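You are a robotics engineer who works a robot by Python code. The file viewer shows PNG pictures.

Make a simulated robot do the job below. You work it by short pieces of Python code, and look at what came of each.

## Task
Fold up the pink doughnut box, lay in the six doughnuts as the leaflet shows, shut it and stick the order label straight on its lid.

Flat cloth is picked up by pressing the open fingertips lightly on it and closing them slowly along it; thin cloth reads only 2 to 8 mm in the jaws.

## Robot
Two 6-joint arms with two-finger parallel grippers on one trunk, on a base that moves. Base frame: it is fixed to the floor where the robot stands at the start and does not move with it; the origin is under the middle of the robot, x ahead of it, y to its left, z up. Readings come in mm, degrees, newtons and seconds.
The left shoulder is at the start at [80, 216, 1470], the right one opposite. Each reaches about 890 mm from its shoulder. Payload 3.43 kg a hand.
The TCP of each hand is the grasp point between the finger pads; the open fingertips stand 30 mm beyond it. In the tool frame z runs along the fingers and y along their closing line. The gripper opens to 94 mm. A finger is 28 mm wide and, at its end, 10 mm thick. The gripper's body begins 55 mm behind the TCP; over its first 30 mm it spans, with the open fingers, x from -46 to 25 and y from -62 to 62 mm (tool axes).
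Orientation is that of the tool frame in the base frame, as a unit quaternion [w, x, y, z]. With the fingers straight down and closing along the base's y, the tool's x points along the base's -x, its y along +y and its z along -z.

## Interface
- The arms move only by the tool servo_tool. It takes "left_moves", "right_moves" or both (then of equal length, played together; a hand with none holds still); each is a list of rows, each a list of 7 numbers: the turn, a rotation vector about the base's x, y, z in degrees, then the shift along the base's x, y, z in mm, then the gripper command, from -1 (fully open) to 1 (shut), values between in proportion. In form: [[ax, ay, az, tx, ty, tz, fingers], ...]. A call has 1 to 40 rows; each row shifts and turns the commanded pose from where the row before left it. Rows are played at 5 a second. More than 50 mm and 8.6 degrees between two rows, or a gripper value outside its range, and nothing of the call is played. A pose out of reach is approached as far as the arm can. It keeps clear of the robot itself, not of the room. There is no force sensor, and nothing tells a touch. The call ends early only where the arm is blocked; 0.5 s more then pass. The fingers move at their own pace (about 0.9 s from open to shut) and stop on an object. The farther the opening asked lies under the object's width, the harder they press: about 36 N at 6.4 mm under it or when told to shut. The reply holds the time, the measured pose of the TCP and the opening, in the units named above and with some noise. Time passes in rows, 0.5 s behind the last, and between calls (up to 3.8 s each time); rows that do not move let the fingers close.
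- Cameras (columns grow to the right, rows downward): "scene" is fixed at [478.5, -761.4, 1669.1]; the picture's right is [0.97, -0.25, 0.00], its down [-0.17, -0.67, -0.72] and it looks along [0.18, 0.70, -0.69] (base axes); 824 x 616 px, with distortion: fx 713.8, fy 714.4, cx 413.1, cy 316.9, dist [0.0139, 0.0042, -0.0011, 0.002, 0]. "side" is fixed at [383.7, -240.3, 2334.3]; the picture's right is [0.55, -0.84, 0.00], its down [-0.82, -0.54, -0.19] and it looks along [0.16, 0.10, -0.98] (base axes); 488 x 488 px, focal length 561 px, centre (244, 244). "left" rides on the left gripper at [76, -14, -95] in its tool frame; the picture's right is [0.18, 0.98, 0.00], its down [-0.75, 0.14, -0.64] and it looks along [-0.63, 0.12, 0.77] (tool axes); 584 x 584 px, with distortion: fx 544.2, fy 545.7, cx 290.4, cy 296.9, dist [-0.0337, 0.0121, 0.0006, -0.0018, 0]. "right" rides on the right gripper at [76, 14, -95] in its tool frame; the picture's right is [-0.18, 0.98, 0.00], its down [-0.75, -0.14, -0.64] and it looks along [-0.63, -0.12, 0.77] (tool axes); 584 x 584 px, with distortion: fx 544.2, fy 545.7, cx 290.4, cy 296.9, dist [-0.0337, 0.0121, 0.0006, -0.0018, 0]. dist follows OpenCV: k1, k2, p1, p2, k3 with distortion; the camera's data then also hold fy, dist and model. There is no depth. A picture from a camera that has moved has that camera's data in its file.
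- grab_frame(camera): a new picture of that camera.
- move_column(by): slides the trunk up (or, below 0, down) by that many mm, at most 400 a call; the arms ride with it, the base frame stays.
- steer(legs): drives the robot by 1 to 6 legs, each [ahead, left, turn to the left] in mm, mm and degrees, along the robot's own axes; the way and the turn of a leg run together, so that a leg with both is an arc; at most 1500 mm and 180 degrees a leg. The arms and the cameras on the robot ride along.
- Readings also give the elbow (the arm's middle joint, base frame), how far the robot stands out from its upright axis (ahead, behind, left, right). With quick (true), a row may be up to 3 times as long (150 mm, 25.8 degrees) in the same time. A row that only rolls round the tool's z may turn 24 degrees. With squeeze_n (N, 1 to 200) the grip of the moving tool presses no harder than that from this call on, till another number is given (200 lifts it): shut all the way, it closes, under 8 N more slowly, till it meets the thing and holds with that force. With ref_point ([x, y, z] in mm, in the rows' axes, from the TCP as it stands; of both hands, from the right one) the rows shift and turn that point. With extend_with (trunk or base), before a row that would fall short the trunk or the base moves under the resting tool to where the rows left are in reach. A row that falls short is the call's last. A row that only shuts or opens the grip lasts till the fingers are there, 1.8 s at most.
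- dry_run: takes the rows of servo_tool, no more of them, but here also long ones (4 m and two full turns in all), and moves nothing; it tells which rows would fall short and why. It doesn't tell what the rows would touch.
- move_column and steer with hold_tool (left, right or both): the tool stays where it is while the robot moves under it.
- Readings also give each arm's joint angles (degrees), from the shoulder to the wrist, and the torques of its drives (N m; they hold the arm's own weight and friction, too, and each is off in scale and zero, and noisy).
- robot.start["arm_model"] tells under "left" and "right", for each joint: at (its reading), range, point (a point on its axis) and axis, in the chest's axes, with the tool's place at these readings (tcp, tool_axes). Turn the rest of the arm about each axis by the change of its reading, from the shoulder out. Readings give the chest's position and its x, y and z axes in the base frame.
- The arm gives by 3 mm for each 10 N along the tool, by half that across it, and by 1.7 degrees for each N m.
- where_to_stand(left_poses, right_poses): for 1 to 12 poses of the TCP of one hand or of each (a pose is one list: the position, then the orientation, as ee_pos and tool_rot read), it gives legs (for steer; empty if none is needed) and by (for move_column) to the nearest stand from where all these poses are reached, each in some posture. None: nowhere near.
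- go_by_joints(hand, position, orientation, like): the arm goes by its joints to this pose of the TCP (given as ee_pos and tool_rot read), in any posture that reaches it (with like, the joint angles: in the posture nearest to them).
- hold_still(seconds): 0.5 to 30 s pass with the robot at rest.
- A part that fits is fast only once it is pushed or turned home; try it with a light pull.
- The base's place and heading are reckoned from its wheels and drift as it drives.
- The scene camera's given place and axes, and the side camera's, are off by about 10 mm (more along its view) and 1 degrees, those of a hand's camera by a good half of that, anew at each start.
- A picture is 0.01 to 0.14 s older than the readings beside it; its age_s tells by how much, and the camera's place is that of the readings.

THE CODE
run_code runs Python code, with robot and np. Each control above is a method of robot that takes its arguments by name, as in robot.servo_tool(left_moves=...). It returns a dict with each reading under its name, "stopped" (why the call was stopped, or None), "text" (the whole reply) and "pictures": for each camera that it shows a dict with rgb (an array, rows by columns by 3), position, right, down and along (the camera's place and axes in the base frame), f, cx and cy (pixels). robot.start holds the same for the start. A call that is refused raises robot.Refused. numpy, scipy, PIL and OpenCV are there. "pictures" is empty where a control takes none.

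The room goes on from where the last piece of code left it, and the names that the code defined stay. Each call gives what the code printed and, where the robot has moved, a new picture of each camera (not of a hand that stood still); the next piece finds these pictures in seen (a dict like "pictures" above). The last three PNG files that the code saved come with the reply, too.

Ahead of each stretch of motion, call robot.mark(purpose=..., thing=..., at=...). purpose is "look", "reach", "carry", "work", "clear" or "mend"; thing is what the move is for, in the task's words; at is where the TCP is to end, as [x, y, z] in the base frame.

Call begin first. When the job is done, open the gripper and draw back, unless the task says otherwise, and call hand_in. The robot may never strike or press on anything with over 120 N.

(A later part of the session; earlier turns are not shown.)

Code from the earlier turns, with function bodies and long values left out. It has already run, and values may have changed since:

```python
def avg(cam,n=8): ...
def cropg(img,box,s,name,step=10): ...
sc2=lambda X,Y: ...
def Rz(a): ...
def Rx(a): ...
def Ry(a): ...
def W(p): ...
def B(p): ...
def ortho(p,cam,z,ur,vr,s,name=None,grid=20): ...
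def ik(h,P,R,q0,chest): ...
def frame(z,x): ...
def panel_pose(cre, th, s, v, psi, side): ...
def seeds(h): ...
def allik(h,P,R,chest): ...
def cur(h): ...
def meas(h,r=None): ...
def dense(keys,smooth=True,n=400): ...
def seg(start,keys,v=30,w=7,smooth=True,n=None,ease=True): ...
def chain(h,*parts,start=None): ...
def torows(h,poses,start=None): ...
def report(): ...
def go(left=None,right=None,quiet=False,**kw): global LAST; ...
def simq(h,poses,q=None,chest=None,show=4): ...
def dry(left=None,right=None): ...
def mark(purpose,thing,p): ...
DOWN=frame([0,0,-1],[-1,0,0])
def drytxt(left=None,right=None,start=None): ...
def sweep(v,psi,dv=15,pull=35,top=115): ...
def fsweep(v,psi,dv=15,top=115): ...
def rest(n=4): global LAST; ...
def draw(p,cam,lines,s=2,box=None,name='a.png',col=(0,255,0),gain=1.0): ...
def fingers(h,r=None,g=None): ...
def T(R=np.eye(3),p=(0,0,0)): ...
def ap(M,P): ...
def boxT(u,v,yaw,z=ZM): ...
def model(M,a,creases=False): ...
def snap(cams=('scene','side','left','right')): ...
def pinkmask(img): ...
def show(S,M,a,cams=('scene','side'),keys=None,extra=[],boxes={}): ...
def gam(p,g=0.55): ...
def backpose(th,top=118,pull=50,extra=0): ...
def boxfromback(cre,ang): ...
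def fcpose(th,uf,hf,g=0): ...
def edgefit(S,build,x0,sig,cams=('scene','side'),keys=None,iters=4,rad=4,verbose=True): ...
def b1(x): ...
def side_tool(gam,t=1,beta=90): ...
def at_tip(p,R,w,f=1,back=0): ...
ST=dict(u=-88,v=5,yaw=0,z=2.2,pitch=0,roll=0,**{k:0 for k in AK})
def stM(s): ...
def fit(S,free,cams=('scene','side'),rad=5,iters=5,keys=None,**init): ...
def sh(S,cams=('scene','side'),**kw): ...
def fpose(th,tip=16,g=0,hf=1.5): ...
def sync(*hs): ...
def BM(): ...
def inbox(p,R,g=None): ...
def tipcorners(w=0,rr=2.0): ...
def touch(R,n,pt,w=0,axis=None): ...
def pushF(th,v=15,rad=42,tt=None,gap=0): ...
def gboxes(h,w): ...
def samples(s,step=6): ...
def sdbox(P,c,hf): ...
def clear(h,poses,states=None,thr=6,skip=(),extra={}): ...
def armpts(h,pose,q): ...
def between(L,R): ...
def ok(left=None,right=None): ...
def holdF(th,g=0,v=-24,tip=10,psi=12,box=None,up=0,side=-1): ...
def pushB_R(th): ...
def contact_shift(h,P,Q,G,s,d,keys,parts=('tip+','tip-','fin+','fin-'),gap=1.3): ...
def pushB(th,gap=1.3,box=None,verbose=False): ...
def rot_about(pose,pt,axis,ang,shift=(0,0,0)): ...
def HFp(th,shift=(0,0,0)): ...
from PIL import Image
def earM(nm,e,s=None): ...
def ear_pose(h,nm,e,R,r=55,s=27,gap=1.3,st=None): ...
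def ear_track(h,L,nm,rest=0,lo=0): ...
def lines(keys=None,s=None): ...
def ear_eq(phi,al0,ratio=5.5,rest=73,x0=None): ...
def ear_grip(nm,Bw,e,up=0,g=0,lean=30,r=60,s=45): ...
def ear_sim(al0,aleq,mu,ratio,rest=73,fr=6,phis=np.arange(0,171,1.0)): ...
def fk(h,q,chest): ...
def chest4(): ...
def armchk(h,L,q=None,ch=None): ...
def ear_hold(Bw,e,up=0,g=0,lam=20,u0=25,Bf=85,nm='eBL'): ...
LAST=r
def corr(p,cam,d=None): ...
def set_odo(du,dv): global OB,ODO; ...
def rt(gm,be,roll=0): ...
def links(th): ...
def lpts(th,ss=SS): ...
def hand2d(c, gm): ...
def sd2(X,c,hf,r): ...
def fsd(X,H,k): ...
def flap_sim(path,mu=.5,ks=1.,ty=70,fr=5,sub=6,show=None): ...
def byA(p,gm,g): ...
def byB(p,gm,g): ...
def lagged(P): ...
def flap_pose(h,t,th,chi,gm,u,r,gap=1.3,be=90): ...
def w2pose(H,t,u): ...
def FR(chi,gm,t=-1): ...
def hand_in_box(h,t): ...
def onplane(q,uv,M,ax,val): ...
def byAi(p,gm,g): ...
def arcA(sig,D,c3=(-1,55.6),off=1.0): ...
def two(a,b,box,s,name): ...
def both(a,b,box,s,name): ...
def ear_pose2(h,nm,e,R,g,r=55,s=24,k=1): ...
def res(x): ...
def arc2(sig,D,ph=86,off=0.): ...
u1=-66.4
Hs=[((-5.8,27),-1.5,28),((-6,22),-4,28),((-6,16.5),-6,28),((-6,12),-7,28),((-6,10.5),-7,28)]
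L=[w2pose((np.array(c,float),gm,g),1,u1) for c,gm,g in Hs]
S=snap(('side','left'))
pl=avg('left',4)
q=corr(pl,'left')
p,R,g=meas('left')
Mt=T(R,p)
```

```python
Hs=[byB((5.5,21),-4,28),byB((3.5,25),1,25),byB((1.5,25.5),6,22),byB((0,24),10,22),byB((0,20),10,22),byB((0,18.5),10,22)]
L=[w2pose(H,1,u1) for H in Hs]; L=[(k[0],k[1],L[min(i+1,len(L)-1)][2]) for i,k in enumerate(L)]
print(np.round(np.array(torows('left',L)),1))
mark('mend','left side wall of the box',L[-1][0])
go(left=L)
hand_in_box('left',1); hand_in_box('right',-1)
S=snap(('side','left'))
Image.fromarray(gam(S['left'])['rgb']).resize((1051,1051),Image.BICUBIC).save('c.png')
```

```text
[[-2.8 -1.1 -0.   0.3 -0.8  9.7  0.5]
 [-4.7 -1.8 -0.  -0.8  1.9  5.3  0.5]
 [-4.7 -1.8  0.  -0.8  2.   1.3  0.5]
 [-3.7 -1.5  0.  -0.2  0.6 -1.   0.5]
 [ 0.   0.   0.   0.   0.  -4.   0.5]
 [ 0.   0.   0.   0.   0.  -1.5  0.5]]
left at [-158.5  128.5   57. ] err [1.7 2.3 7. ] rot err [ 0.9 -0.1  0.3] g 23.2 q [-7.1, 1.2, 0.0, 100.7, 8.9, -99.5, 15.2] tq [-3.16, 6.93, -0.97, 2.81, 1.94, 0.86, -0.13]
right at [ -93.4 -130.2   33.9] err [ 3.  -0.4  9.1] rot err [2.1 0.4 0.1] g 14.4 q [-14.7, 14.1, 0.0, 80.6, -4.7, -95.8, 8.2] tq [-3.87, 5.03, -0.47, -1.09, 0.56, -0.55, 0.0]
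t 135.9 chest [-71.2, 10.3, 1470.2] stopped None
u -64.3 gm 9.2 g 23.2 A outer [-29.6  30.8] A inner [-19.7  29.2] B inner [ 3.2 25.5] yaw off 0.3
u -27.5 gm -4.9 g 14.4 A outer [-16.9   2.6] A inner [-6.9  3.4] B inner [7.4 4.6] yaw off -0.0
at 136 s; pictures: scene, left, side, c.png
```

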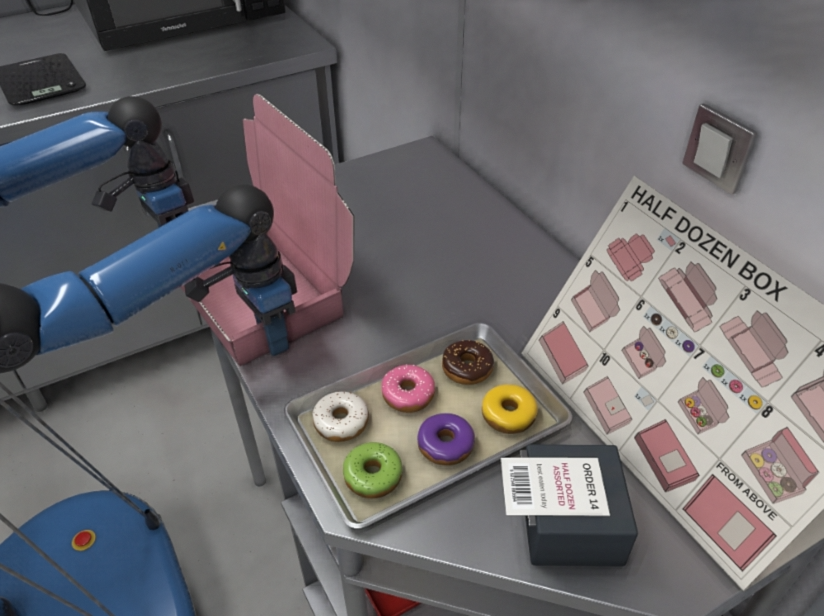

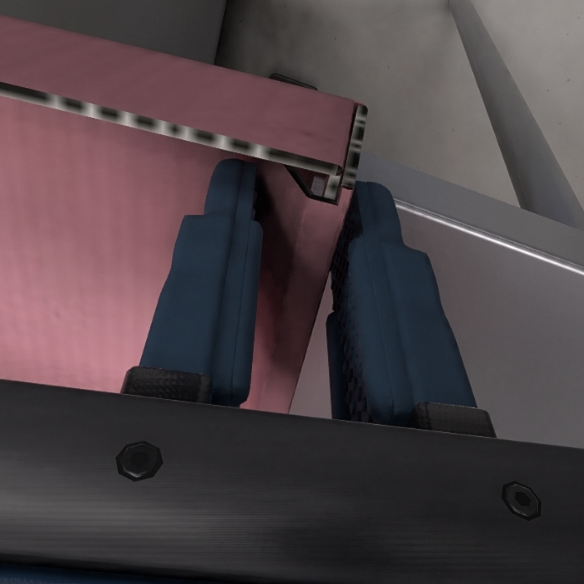

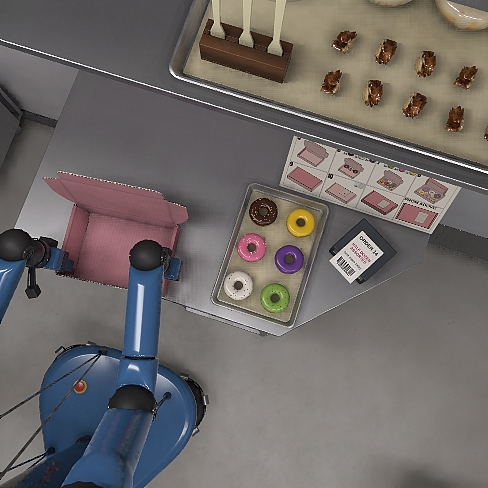

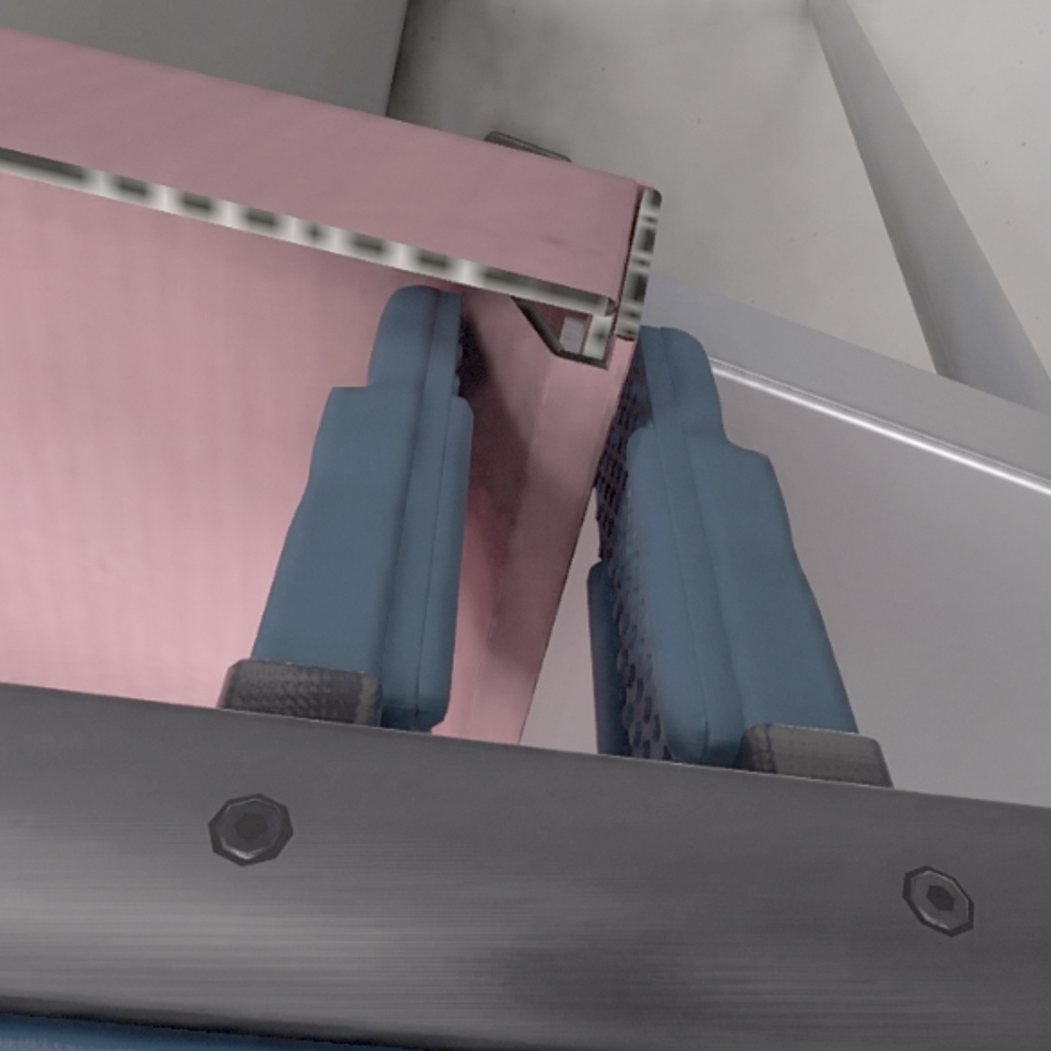

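```python
Hs=[byB((2.5,19),6,22),byB((4.5,16.5),2,25),byB((7,13.5),-2,28),byB((8.5,11.5),-5,28),byB((9,11),-6,28)]
L=[w2pose(H,1,u1) for H in Hs]; L=[(k[0],k[1],L[min(i+1,len(L)-1)][2]) for i,k in enumerate(L)]
print(np.round(np.array(torows('left',L)),1))
mark('work','left side wall of the box',L[-1][0])
go(left=L)
hand_in_box('left',1); hand_in_box('right',-1)
S=snap(('side','left'))
ST.update(iL=72)
draw(gam(S['left']),'left',lines(['base','F','sL','iL','slotL0','slotL1']),s=1.8,name='b.png')
cropg(gam(S['side'])['rgb'],(20,150,200,320),5,'a.png')
```

```text
[[ 3.7  1.5 -0.  -0.1  0.3  0.   0.5]
 [ 3.7  1.5  0.   0.6 -1.5 -3.1  0.4]
 [ 3.7  1.5  0.   0.4 -1.  -3.9  0.4]
 [ 2.8  1.1 -0.   0.  -0.  -2.8  0.4]
 [ 0.9  0.4 -0.  -0.   0.  -0.8  0.4]]
left at [-159.8  123.1   40.5] err [ 0.1 -0.7  1.1] rot err [-0.5 -0.1  0.2] g 29.3 q [-15.5, 3.5, 0.0, 95.6, -5.2, -101.2, 20.9] tq [-2.51, 11.01, -0.96, 6.12, 0.95, 0.68, -0.07]
right at [ -93.2 -130.7   33.9] err [ 3.2 -0.8  9.1] rot err [2.1 0.4 0.1] g 14.4 q [-14.8, 14.0, 0.0, 80.8, -4.7, -95.8, 8.2] tq [-3.72, 3.34, -0.44, 0.34, 0.06, 0.8, 0.32]
t 138.4 chest [-68.3, 9.3, 1470.6] stopped None
u -66.3 gm -5.5 g 29.3 A outer [-30.5   8.3] A inner [-20.5   9.2] B inner [ 8.7 12. ] yaw off 0.2
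u -27.4 gm -4.9 g 14.4 A outer [-16.4   2.6] A inner [-6.4  3.4] B inner [7.9 4.6] yaw off -0.0
at 138 s; pictures: scene, left, side, b.png, a.png
```

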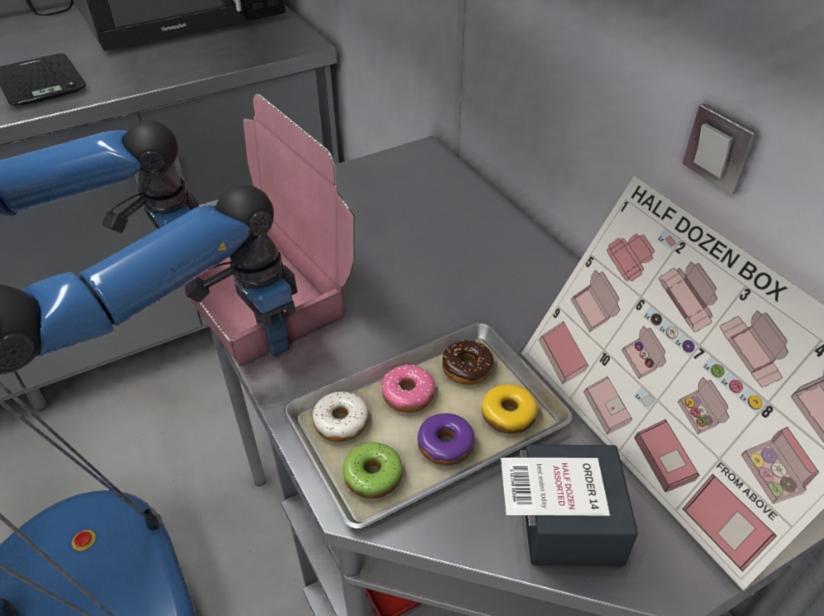

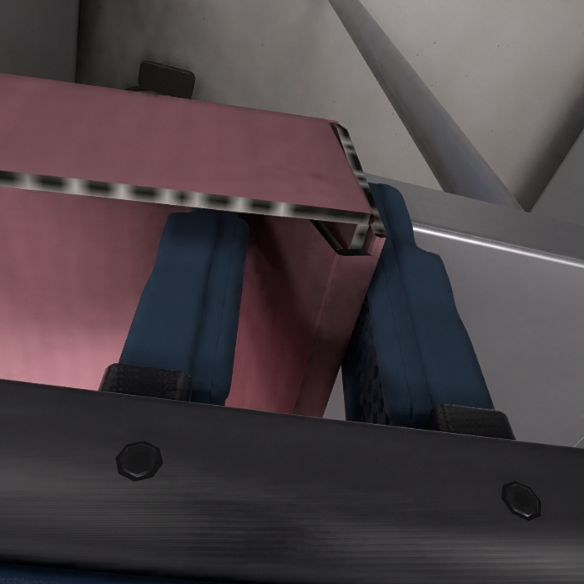

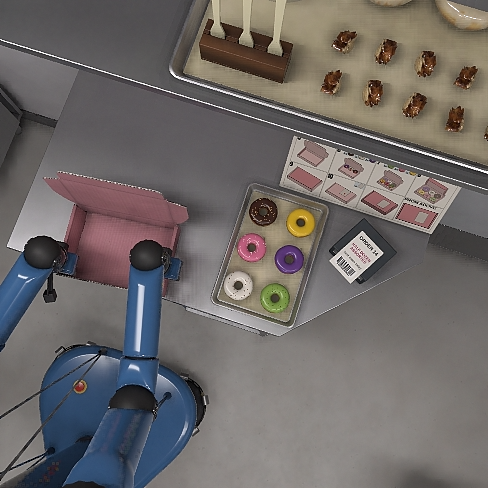

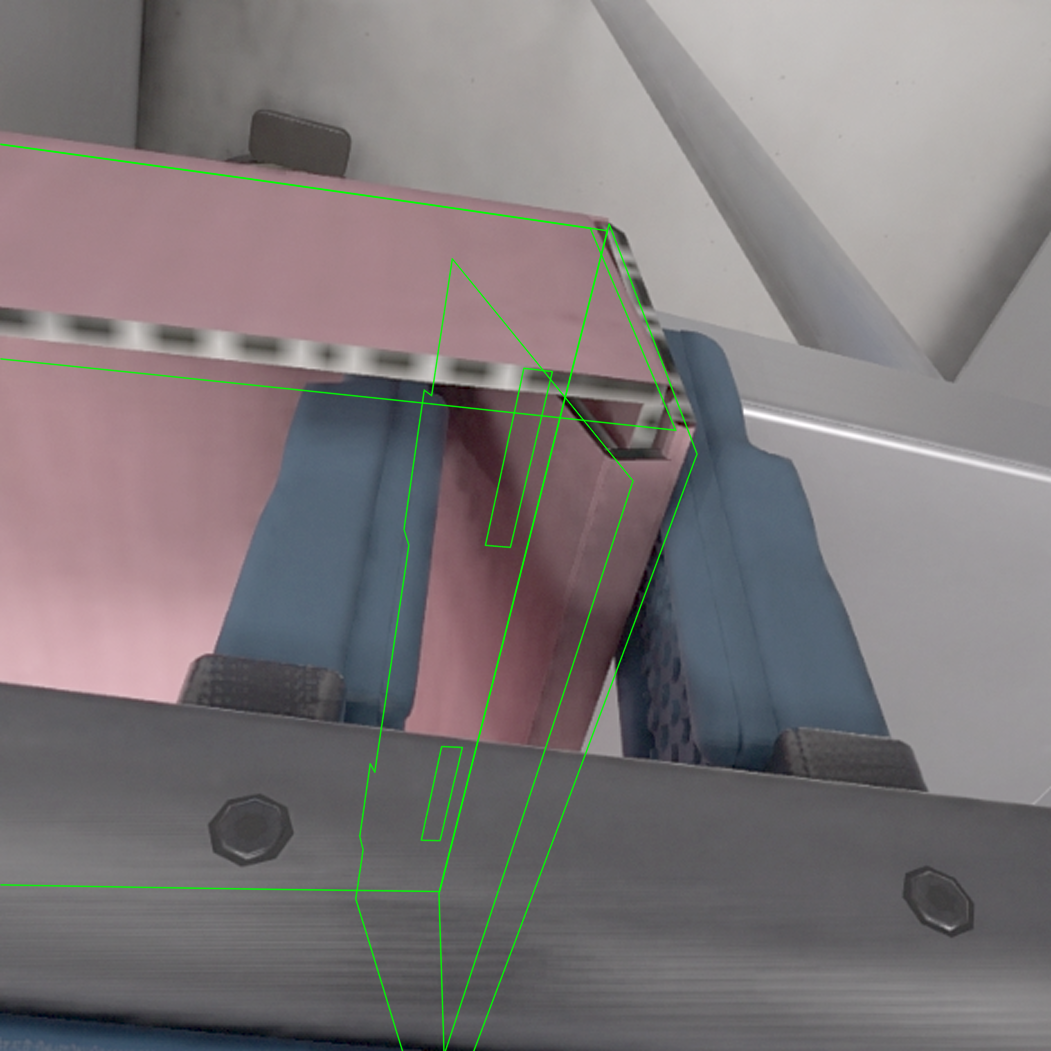

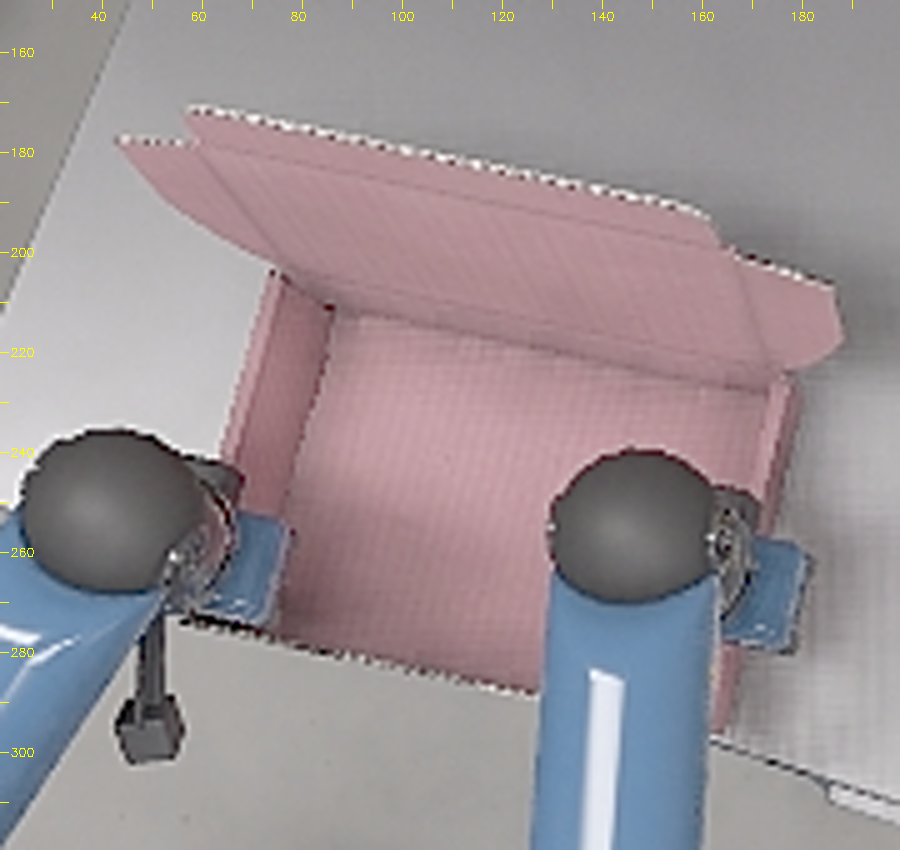

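```python
Hs=[((np.array([-4.5,10.]),-6,23)),((np.array([-2.,10.8]),-6,18)),((np.array([0.3,11.5]),-6,12)),((np.array([1.6,12]),-6,0)),((np.array([1.6,12]),-6,0)),((np.array([1.6,12]),-6,0))]
L=[w2pose(H,1,u1) for H in Hs]
print(np.round(np.array(torows('left',L)),1))
mark('work','left side wall of the box',L[-1][0])
go(left=L)
hand_in_box('left',1); hand_in_box('right',-1)
S=snap(('side','left'))
ST.update(iL=90)
Image.fromarray(gam(S['left'])['rgb']).resize((1051,1051),Image.BICUBIC).save('c.png')
cropg(gam(S['side'])['rgb'],(20,150,200,320),5,'a.png')
```

```text
[[-0.   0.  -0.  -0.2  0.4  0.5  0.5]
 [ 0.   0.   0.  -0.9  2.3  0.8  0.6]
 [ 0.   0.   0.  -0.8  2.1  0.7  0.7]
 [ 0.   0.   0.  -0.5  1.2  0.5  1. ]
 [ 0.   0.   0.   0.   0.   0.   1. ]
 [ 0.   0.   0.   0.   0.   0.   1. ]]
left at [-161.2  129.2   42.1] err [-0.6 -1.1  0.3] rot err [-1.2 -0.3  0.2] g 13.7 q [-14.2, 2.9, 0.0, 96.5, -4.5, -101.1, 19.8] tq [-3.11, 12.41, -0.9, 6.58, 0.52, 0.03, -0.1]
right at [ -92.3 -131.5   33.5] err [ 4.1 -1.7  8.7] rot err [2.1 0.4 0.2] g 14.4 q [-14.7, 14.0, 0.0, 80.9, -4.7, -95.8, 8.1] tq [-4.43, 4.51, -0.45, -0.58, 0.82, 0.54, 0.23]
t 140.0 chest [-68.2, 10.5, 1469.1] stopped None
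u -67.0 gm -4.7 g 13.7 A outer [-16.9  10.8] A inner [-6.9 11.6] B inner [ 6.7 12.8] yaw off 0.2
u -26.6 gm -4.9 g 14.4 A outer [-15.4   2.2] A inner [-5.5  3. ] B inner [8.9 4.2] yaw off 0.1
at 140 s; pictures: scene, left, side, c.png, a.png
```

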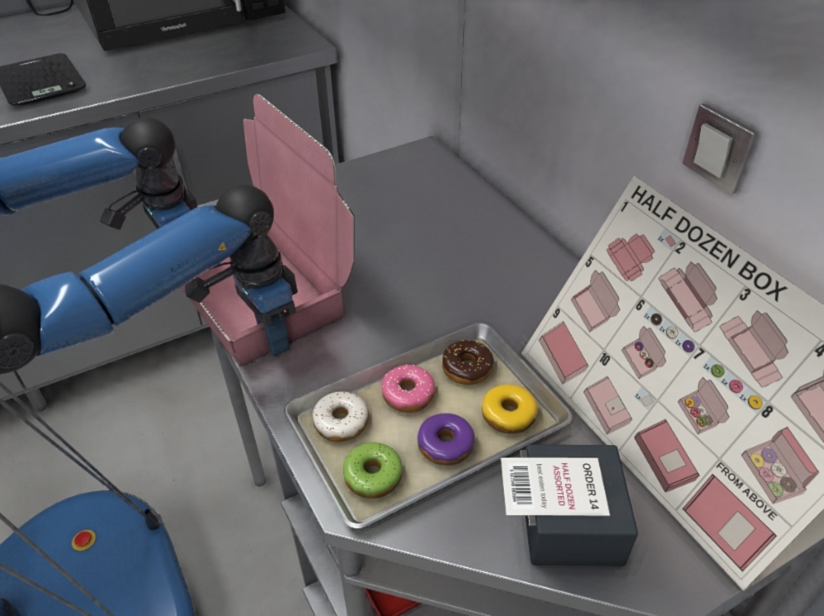

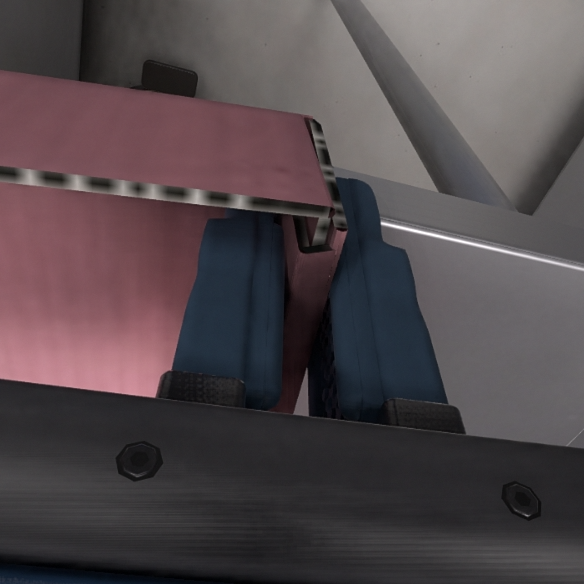

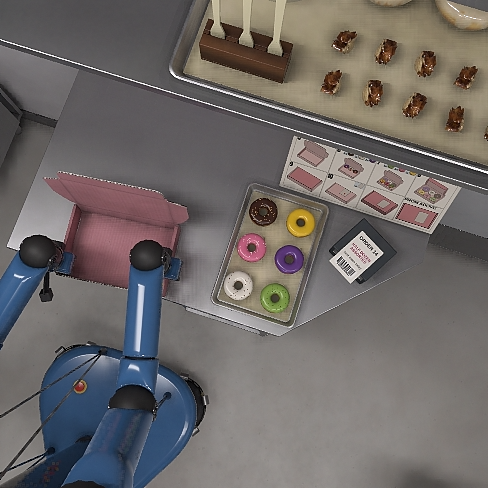

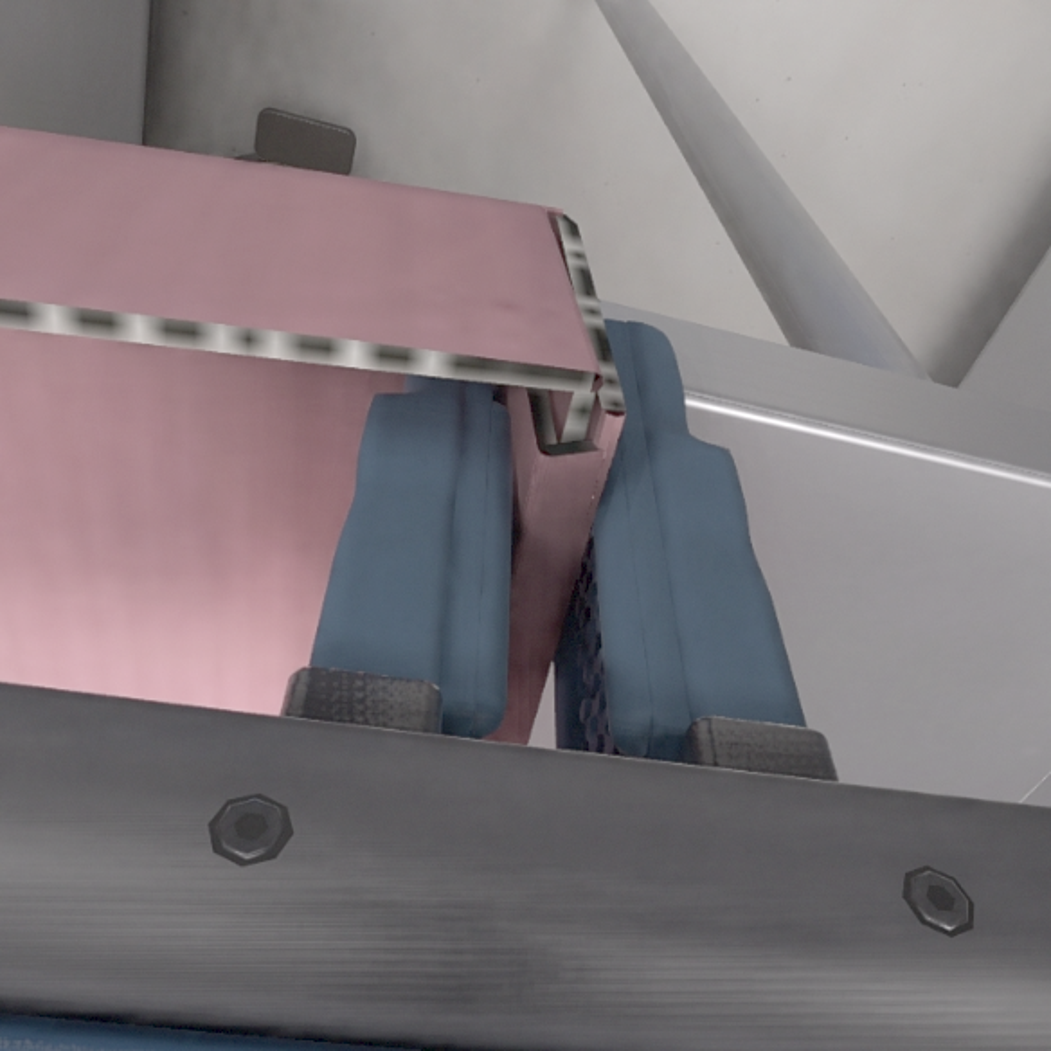

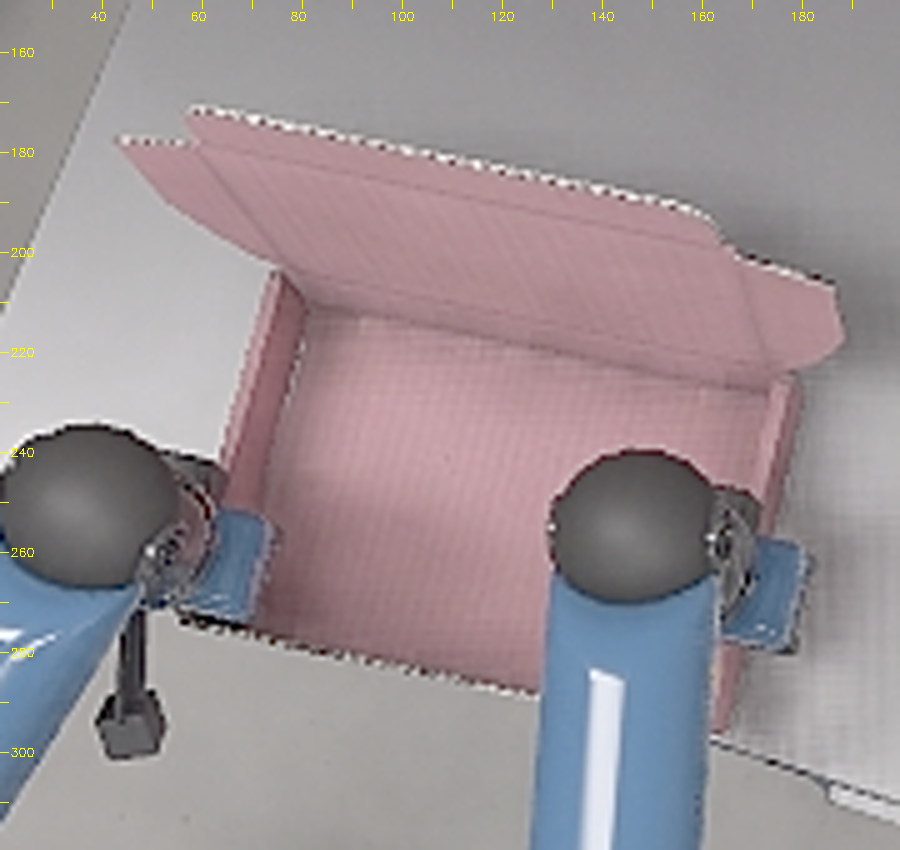

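```python
pre=avg('left',3)
Hs=[((np.array([1.4,z]),-6,0)) for z in (12,12,9,5,1,-2,-2)]
L=[w2pose(H,1,u1) for H in Hs]
mark('work','left side wall of the box',L[-1][0])
go(left=L,squeeze_n=11)
hand_in_box('left',1); hand_in_box('right',-1)
post=avg('left',3); S=snap(('side',))
two(pre,post,(230,100,400,330),3.4,'c.png')
cropg(gam(S['side'])['rgb'],(20,150,200,320),5,'a.png')
```

```text
left at [-158.3  129.8   35.2] err [ 2.2 -0.2  7.4] rot err [-0.5 -0.5  0.2] g 15.5 q [-14.5, 3.2, 0.0, 94.8, -5.2, -99.6, 20.1] tq [-2.79, 7.67, -1.02, 1.72, 1.62, 0.81, -0.13]
right at [ -92.6 -131.6   33.5] err [ 3.8 -1.8  8.7] rot err [2.1 0.4 0.1] g 14.4 q [-14.7, 14.1, 0.0, 80.6, -4.7, -95.7, 8.2] tq [-4.86, 3.15, -0.34, 0.91, 0.76, 0.42, 0.3]
t 142.0 chest [-69.4, 9.1, 1469.7] stopped None
u -64.0 gm -5.4 g 15.5 A outer [-17.1   3.7] A inner [-7.1  4.6] B inner [8.3 6.1] yaw off 0.2
u -27.0 gm -4.9 g 14.4 A outer [-15.4   2.2] A inner [-5.4  3. ] B inner [8.9 4.2] yaw off -0.0
at 142 s; pictures: scene, left, side, c.png, a.png
```

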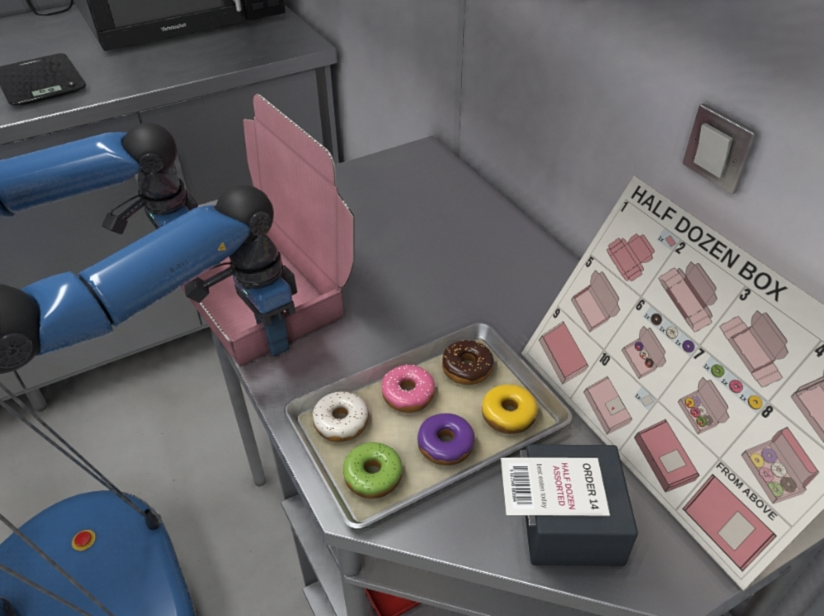

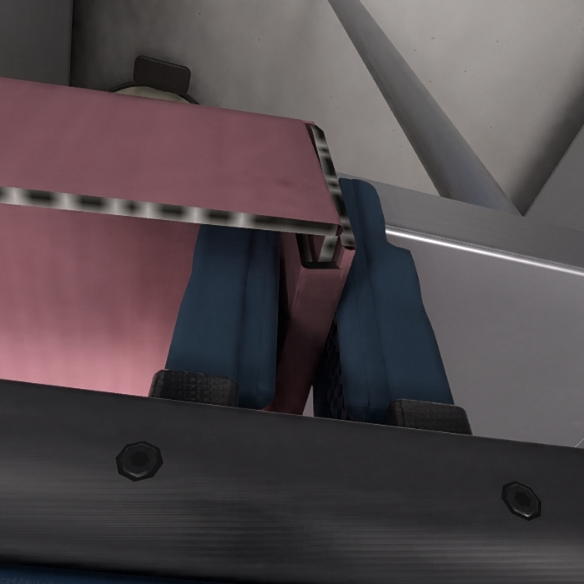

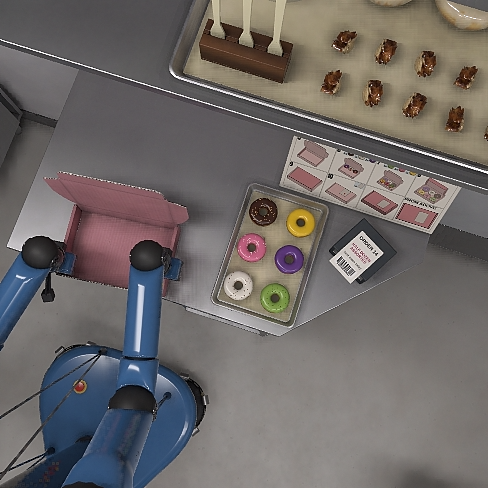

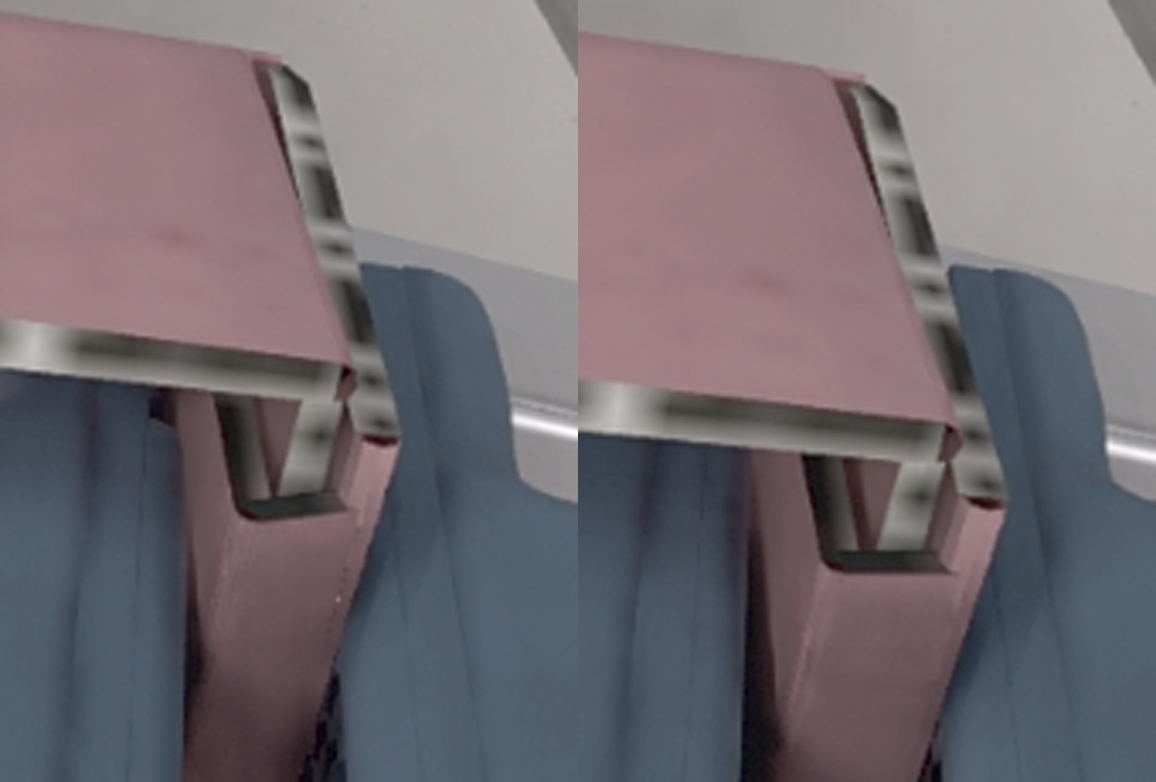

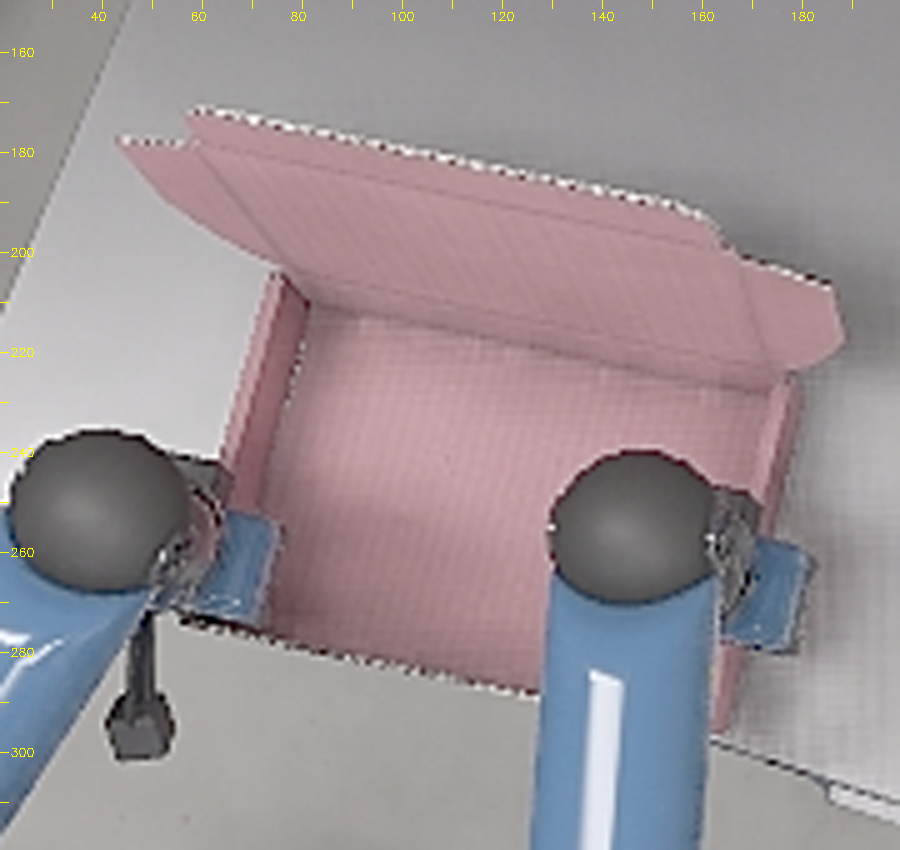

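```python
print(W([0,0,0])); print(LAST['text'][-1500:])
print(robot.start['arm_model']['right'])
```

```text
[511.1 178.7 880. ]
t: 142.0
left_ee_pos: [324.2, 262.5, 915.2]
left_tool_rot: [-0.005, -0.187, 0.981, 0.047]
left_gripper_width: 15.5
left_joint angles: [-14.5, 3.2, 0.0, 94.8, -5.2, -99.6, 20.1]
left_joint torques: [-2.79, 7.67, -1.02, 1.72, 1.62, 0.81, -0.13]
left_elbow: [13.1, 240.0, 1112.0]
right_ee_pos: [456.2, 27.4, 913.5]
right_tool_rot: [0.006, -0.185, 0.982, -0.042]
right_gripper_width: 14.4
right_joint angles: [-14.7, 14.1, 0.0, 80.6, -4.7, -95.7, 8.2]
right_joint torques: [-4.86, 3.15, -0.34, 0.91, 0.76, 0.42, 0.3]
right_elbow: [174.1, -116.8, 1126.4]
left joints allow a turn about the tool's z of: [190.0, -150.0]
trunk travel left (down, up): [-801.0, 39.0]
robot x, y, heading: [-68.7, 14.0, 15.4]
stands out: [555.0, 403.0, 348.0, 344.0]
chest position: [-69.4, 9.1, 1469.7]
chest axes: [[0.9651, 0.262, 0.0028], [-0.262, 0.9651, 0.0], [-0.0027, -0.0007, 1.0]]
{'at': [9.08, 8.68, 0.0, 103.96, -0.01, -112.63, -9.07], 'range': [[-107.0, 107.0], [-66.0, 124.0], [0.0, 0.0], [2.0, 147.0], [-164.0, 164.0], [-115.0, 115.0], [-172.0, 172.0]], 'point': [[79.7, -215.6, 102.1], [79.7, -215.6, 0.2], [95.9, -218.2, -107.3], [169.9, -230.0, -352.5], [276.6, -247.0, -347.5], [473.4, -278.5, -264.3], [473.4, -278.5, -334.3]], 'axis': [[0.0002, 0.0, -1.0], [-0.1577, -0.9875, 0.0], [0.0, 0.0, 0.0], [-0.1577, -0.9875, 0.0], [0.9113, -0.1456, 0.3851], [-0.1578, -0.9875, 0.0001], [0.0003, -0.0001, -1.0]], 'slides': [False, False, False, False, False, False, False], 'tcp': [473.4, -278.5, -469.3], 'tool_axes': [[-1.0, 0.0001, -0.0003], [0.0001, 1.0, -0.0001], [0.0003, -0.0001, -1.0]]}
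at 142 s; pictures: none, as the robot has not moved
```

```python
DN={'choc':(136,-315),'white':(-69,-312),'purple':(36,-415),'green':(-70,-411),'pink':(36,-314),'yellow':(138,-415)}
def dn_tool(yaw,lean,lean_u=0):
    # closing axis turned by yaw from v; lean: wrist toward the tool's +y side; lean_u: wrist toward tool +x (camera side)
    return Rz(yaw)@DOWN@Rx(lean)@Ry(-lean_u)
R=dn_tool(45,10); print(np.round(R,2)); R=dn_tool(0,0,10); print(np.round(R,2))
def lidM(ub,th,vb=0): # frame at the hinge: x along the lid (r), y = v, z = inward normal (d)
    c,s=np.cos(np.radians(th)),np.sin(np.radians(th)); M=np.eye(4); M[:3,0]=[-c,0,s]; M[:3,1]=[0,1,0]; M[:3,2]=[-s,0,-c]; M[:3,3]=[ub+91,vb,54.4]; return M
def wing_pose(Ml,t,om,r=142,d=26,tilt=0,g=0):
    wd=np.array([0,t*np.cos(np.radians(om)),np.sin(np.radians(om))]); tip=np.array([r,t*125.5,0])+d*wd
    R=frame(np.array([-1,0,0])*np.cos(np.radians(tilt))-wd*np.sin(np.radians(tilt)),wd)
    return ap(Ml,tip-30*R[:,2]),Ml[:3,:3]@R,g
np.set_printoptions(linewidth=200,suppress=True,precision=1)
for cz in(1470,1400,1330,1260,1190):
    ch=[-69,10,cz,15.3]; print('chest',cz)
    o=[]
    for k,(u,v) in DN.items():
        for ln in(0,15):
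            R=dn_tool(-30,0,ln); a=armchk('right',[(np.array([u,v,8.])-30*R[:,2],R,0)],ch=ch)[0]; o.append('%s%d m%.0f e%.0f'%(k,ln,a[0],a[2]))
    print(o)
    for ub in(-60,-30):
        L=[wing_pose(lidM(ub,96),-1,om) for om in(0,45,90)]+[wing_pose(lidM(ub,th),-1,90) for th in(80,60,40,20)]
        a=armchk('right',L,q=[0,30,0,60,0,-90,90],ch=ch); print(' ub',ub,'margin',a[:,0],'elbow',a[:,1].round(),'err',a[:,2].max().round(1))
```

```text
[[-0.7 -0.7  0.1]
 [-0.7  0.7 -0.1]
 [ 0.  -0.2 -1. ]]
[[-1.   0.   0.2]
 [ 0.   1.   0. ]
 [-0.2  0.  -1. ]]
chest 1470
['choc0 m10 e51', 'choc15 m10 e18', 'white0 m21 e0', 'white15 m32 e0', 'purple0 m10 e1', 'purple15 m44 e0', 'green0 m23 e0', 'green15 m35 e0', 'pink0 m35 e0', 'pink15 m41 e0', 'yellow0 m10 e66', 'yellow15 m10 e32']
 ub -60 margin [ 0.7 -2.5 -3.3  1.7 22.3 28.5 44. ] elbow [406. 392. 384. 317. 245. 236. 259.] err 0.0
 ub -30 margin [ 7.1  2.9  1.8  4.6 23.6 32.5 47.1] elbow [427. 413. 405. 335. 257. 230. 244.] err 0.0
chest 1400
['choc0 m10 e27', 'choc15 m31 e0', 'white0 m8 e0', 'white15 m20 e0', 'purple0 m25 e0', 'purple15 m31 e0', 'green0 m11 e0', 'green15 m22 e0', 'pink0 m20 e0', 'pink15 m28 e0', 'yellow0 m10 e43', 'yellow15 m10 e6']
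 ub -60 margin [ -8.7 -11.8 -12.6  -8.8   9.6  18.2  30.2] elbow [418. 407. 399. 339. 260. 232. 264.] err 0.0
 ub -30 margin [-2.7 -6.5 -7.5 -5.4 11.5 22.5 33.4] elbow [436. 424. 416. 355. 274. 230. 247.] err 0.0
chest 1330
['choc0 m10 e10', 'choc15 m31 e0', 'white0 m-3 e0', 'white15 m8 e0', 'purple0 m12 e0', 'purple15 m19 e0', 'green0 m-1 e0', 'green15 m11 e0', 'pink0 m8 e0', 'pink15 m16 e0', 'yellow0 m10 e25', 'yellow15 m37 e0']
 ub -60 margin [-16.5 -19.8 -20.6 -18.3  -3.    9.9  18.2] elbow [434. 424. 417. 366. 287. 230. 261.] err 0.0
 ub -30 margin [-10.5 -14.3 -15.3 -14.5  -0.4  14.5  21.6] elbow [448. 438. 431. 380. 301. 234. 245.] err 0.0
chest 1260
['choc0 m23 e0', 'choc15 m20 e0', 'white0 m-14 e0', 'white15 m-4 e0', 'purple0 m2 e0', 'purple15 m9 e0', 'green0 m-11 e0', 'green15 m-1 e0', 'pink0 m-2 e0', 'pink15 m6 e0', 'yellow0 m10 e13', 'yellow15 m25 e0']
 ub -60 margin [-22.9 -26.3 -27.2 -26.6 -14.9   3.8   7.9] elbow [450. 443. 436. 395. 323. 240. 250.] err 0.0
 ub -30 margin [-16.5 -20.5 -21.5 -22.3 -11.4   8.8  11.6] elbow [461. 453. 446. 406. 336. 250. 237.] err 0.0
chest 1190
['choc0 m11 e0', 'choc15 m11 e0', 'white0 m-24 e0', 'white15 m-15 e0', 'purple0 m-7 e0', 'purple15 m-0 e0', 'green0 m-21 e0', 'green15 m-12 e0', 'pink0 m-11 e0', 'pink15 m-4 e0', 'yellow0 m10 e5', 'yellow15 m16 e0']
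 ub -60 margin [-27.6 -31.2 -32.1 -33.3 -25.2  -1.1  -0.6] elbow [464. 458. 452. 421. 364. 272. 234.] err 0.0
 ub -30 margin [-20.5 -24.8 -25.9 -28.6 -21.1   1.8   3.6] elbow [471. 465. 459. 429. 373. 284. 230.] err 0.0
at 142 s; pictures: none, as the robot has not moved
```

```python
cl,cr=cur('left'),cur('right'); ml,mr=meas('left'),meas('right')
ctr=np.array([ST['u'],ST['v'],0]); tgt=np.array([-40,-17,0.])
def carry_box(m,f,dz): return rot_about((m[0],m[1],0),ctr,[0,0,1],-ST['yaw']*f,(tgt-ctr)*f+[0,0,dz])
fs=[0,.08,.27,.5,.73,.92,1,1]; dzs=[.5,1.5,1.5,1.5,1.5,1,0,-1.5]
L=[carry_box(ml,f,d) for f,d in zip(fs,dzs)]; Rr=[carry_box(mr,f,d) for f,d in zip(fs,dzs)]
print(np.round(np.array(torows('left',L)),1)); print(np.round(np.array(torows('right',Rr)),1))
print(armchk('left',L)[:,:3].min(0),armchk('right',Rr)[:,:3].min(0))
mark('carry','the pink doughnut box',Rr[-1][0])
go(left=L,right=Rr)
ST.update(u=-40,v=-17,yaw=0)
S=snap()
sh(S)
```

```text
[[-0.4 -0.6  0.2  2.2  0.4  7.9  1. ]
 [ 0.   0.  -0.5  4.4  0.1  1.   1. ]
 [ 0.  -0.  -1.2 10.6  0.2  0.   1. ]
 [ 0.   0.  -1.4 12.8  0.2  0.   1. ]
 [-0.  -0.  -1.4 12.9  0.1 -0.   1. ]
 [ 0.   0.  -1.2 10.7  0.  -0.5  1. ]
 [ 0.   0.  -0.5  4.5  0.  -1.   1. ]
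 [ 0.   0.   0.   0.   0.  -1.5  1. ]]
[[ 1.9  1.   0.1  4.1 -0.8  9.2  1. ]
 [-0.  -0.  -0.5  2.4 -1.   1.   1. ]
 [ 0.   0.  -1.2  5.7 -2.4  0.   1. ]
 [-0.  -0.  -1.4  6.9 -2.8  0.   1. ]
 [ 0.   0.  -1.4  6.9 -2.8 -0.   1. ]
 [-0.  -0.  -1.2  5.7 -2.2 -0.5  1. ]
 [ 0.   0.  -0.5  2.4 -0.9 -1.   1. ]
 [ 0.   0.   0.   0.   0.  -1.5  1. ]]
[ 15.2 243.3   0. ] [ 19.1 272.9   0. ]
left at [-102.3  114.7   34.1] err [ 1.9 -1.1  0.4] rot err [-0.4  0.  -0.1] g 15.4 q [-14.5, 12.0, 0.0, 83.8, -5.0, -96.7, 14.1] tq [-2.52, 14.06, -0.93, 6.83, 0.36, 0.2, 0.02]
right at [ -64.9 -151.7   33.8] err [ 1.9 -0.5  1.8] rot err [ 1.3  0.  -0. ] g 14.0 q [-10.8, 17.7, 0.0, 75.7, -3.4, -94.3, 10.6] tq [-3.29, 11.03, -0.19, 4.43, 0.07, -0.19, 0.01]
t 144.1 chest [-66.0, 10.0, 1468.8] stopped None
at 144 s; pictures: scene, right, left, side, a.png, b.png
```

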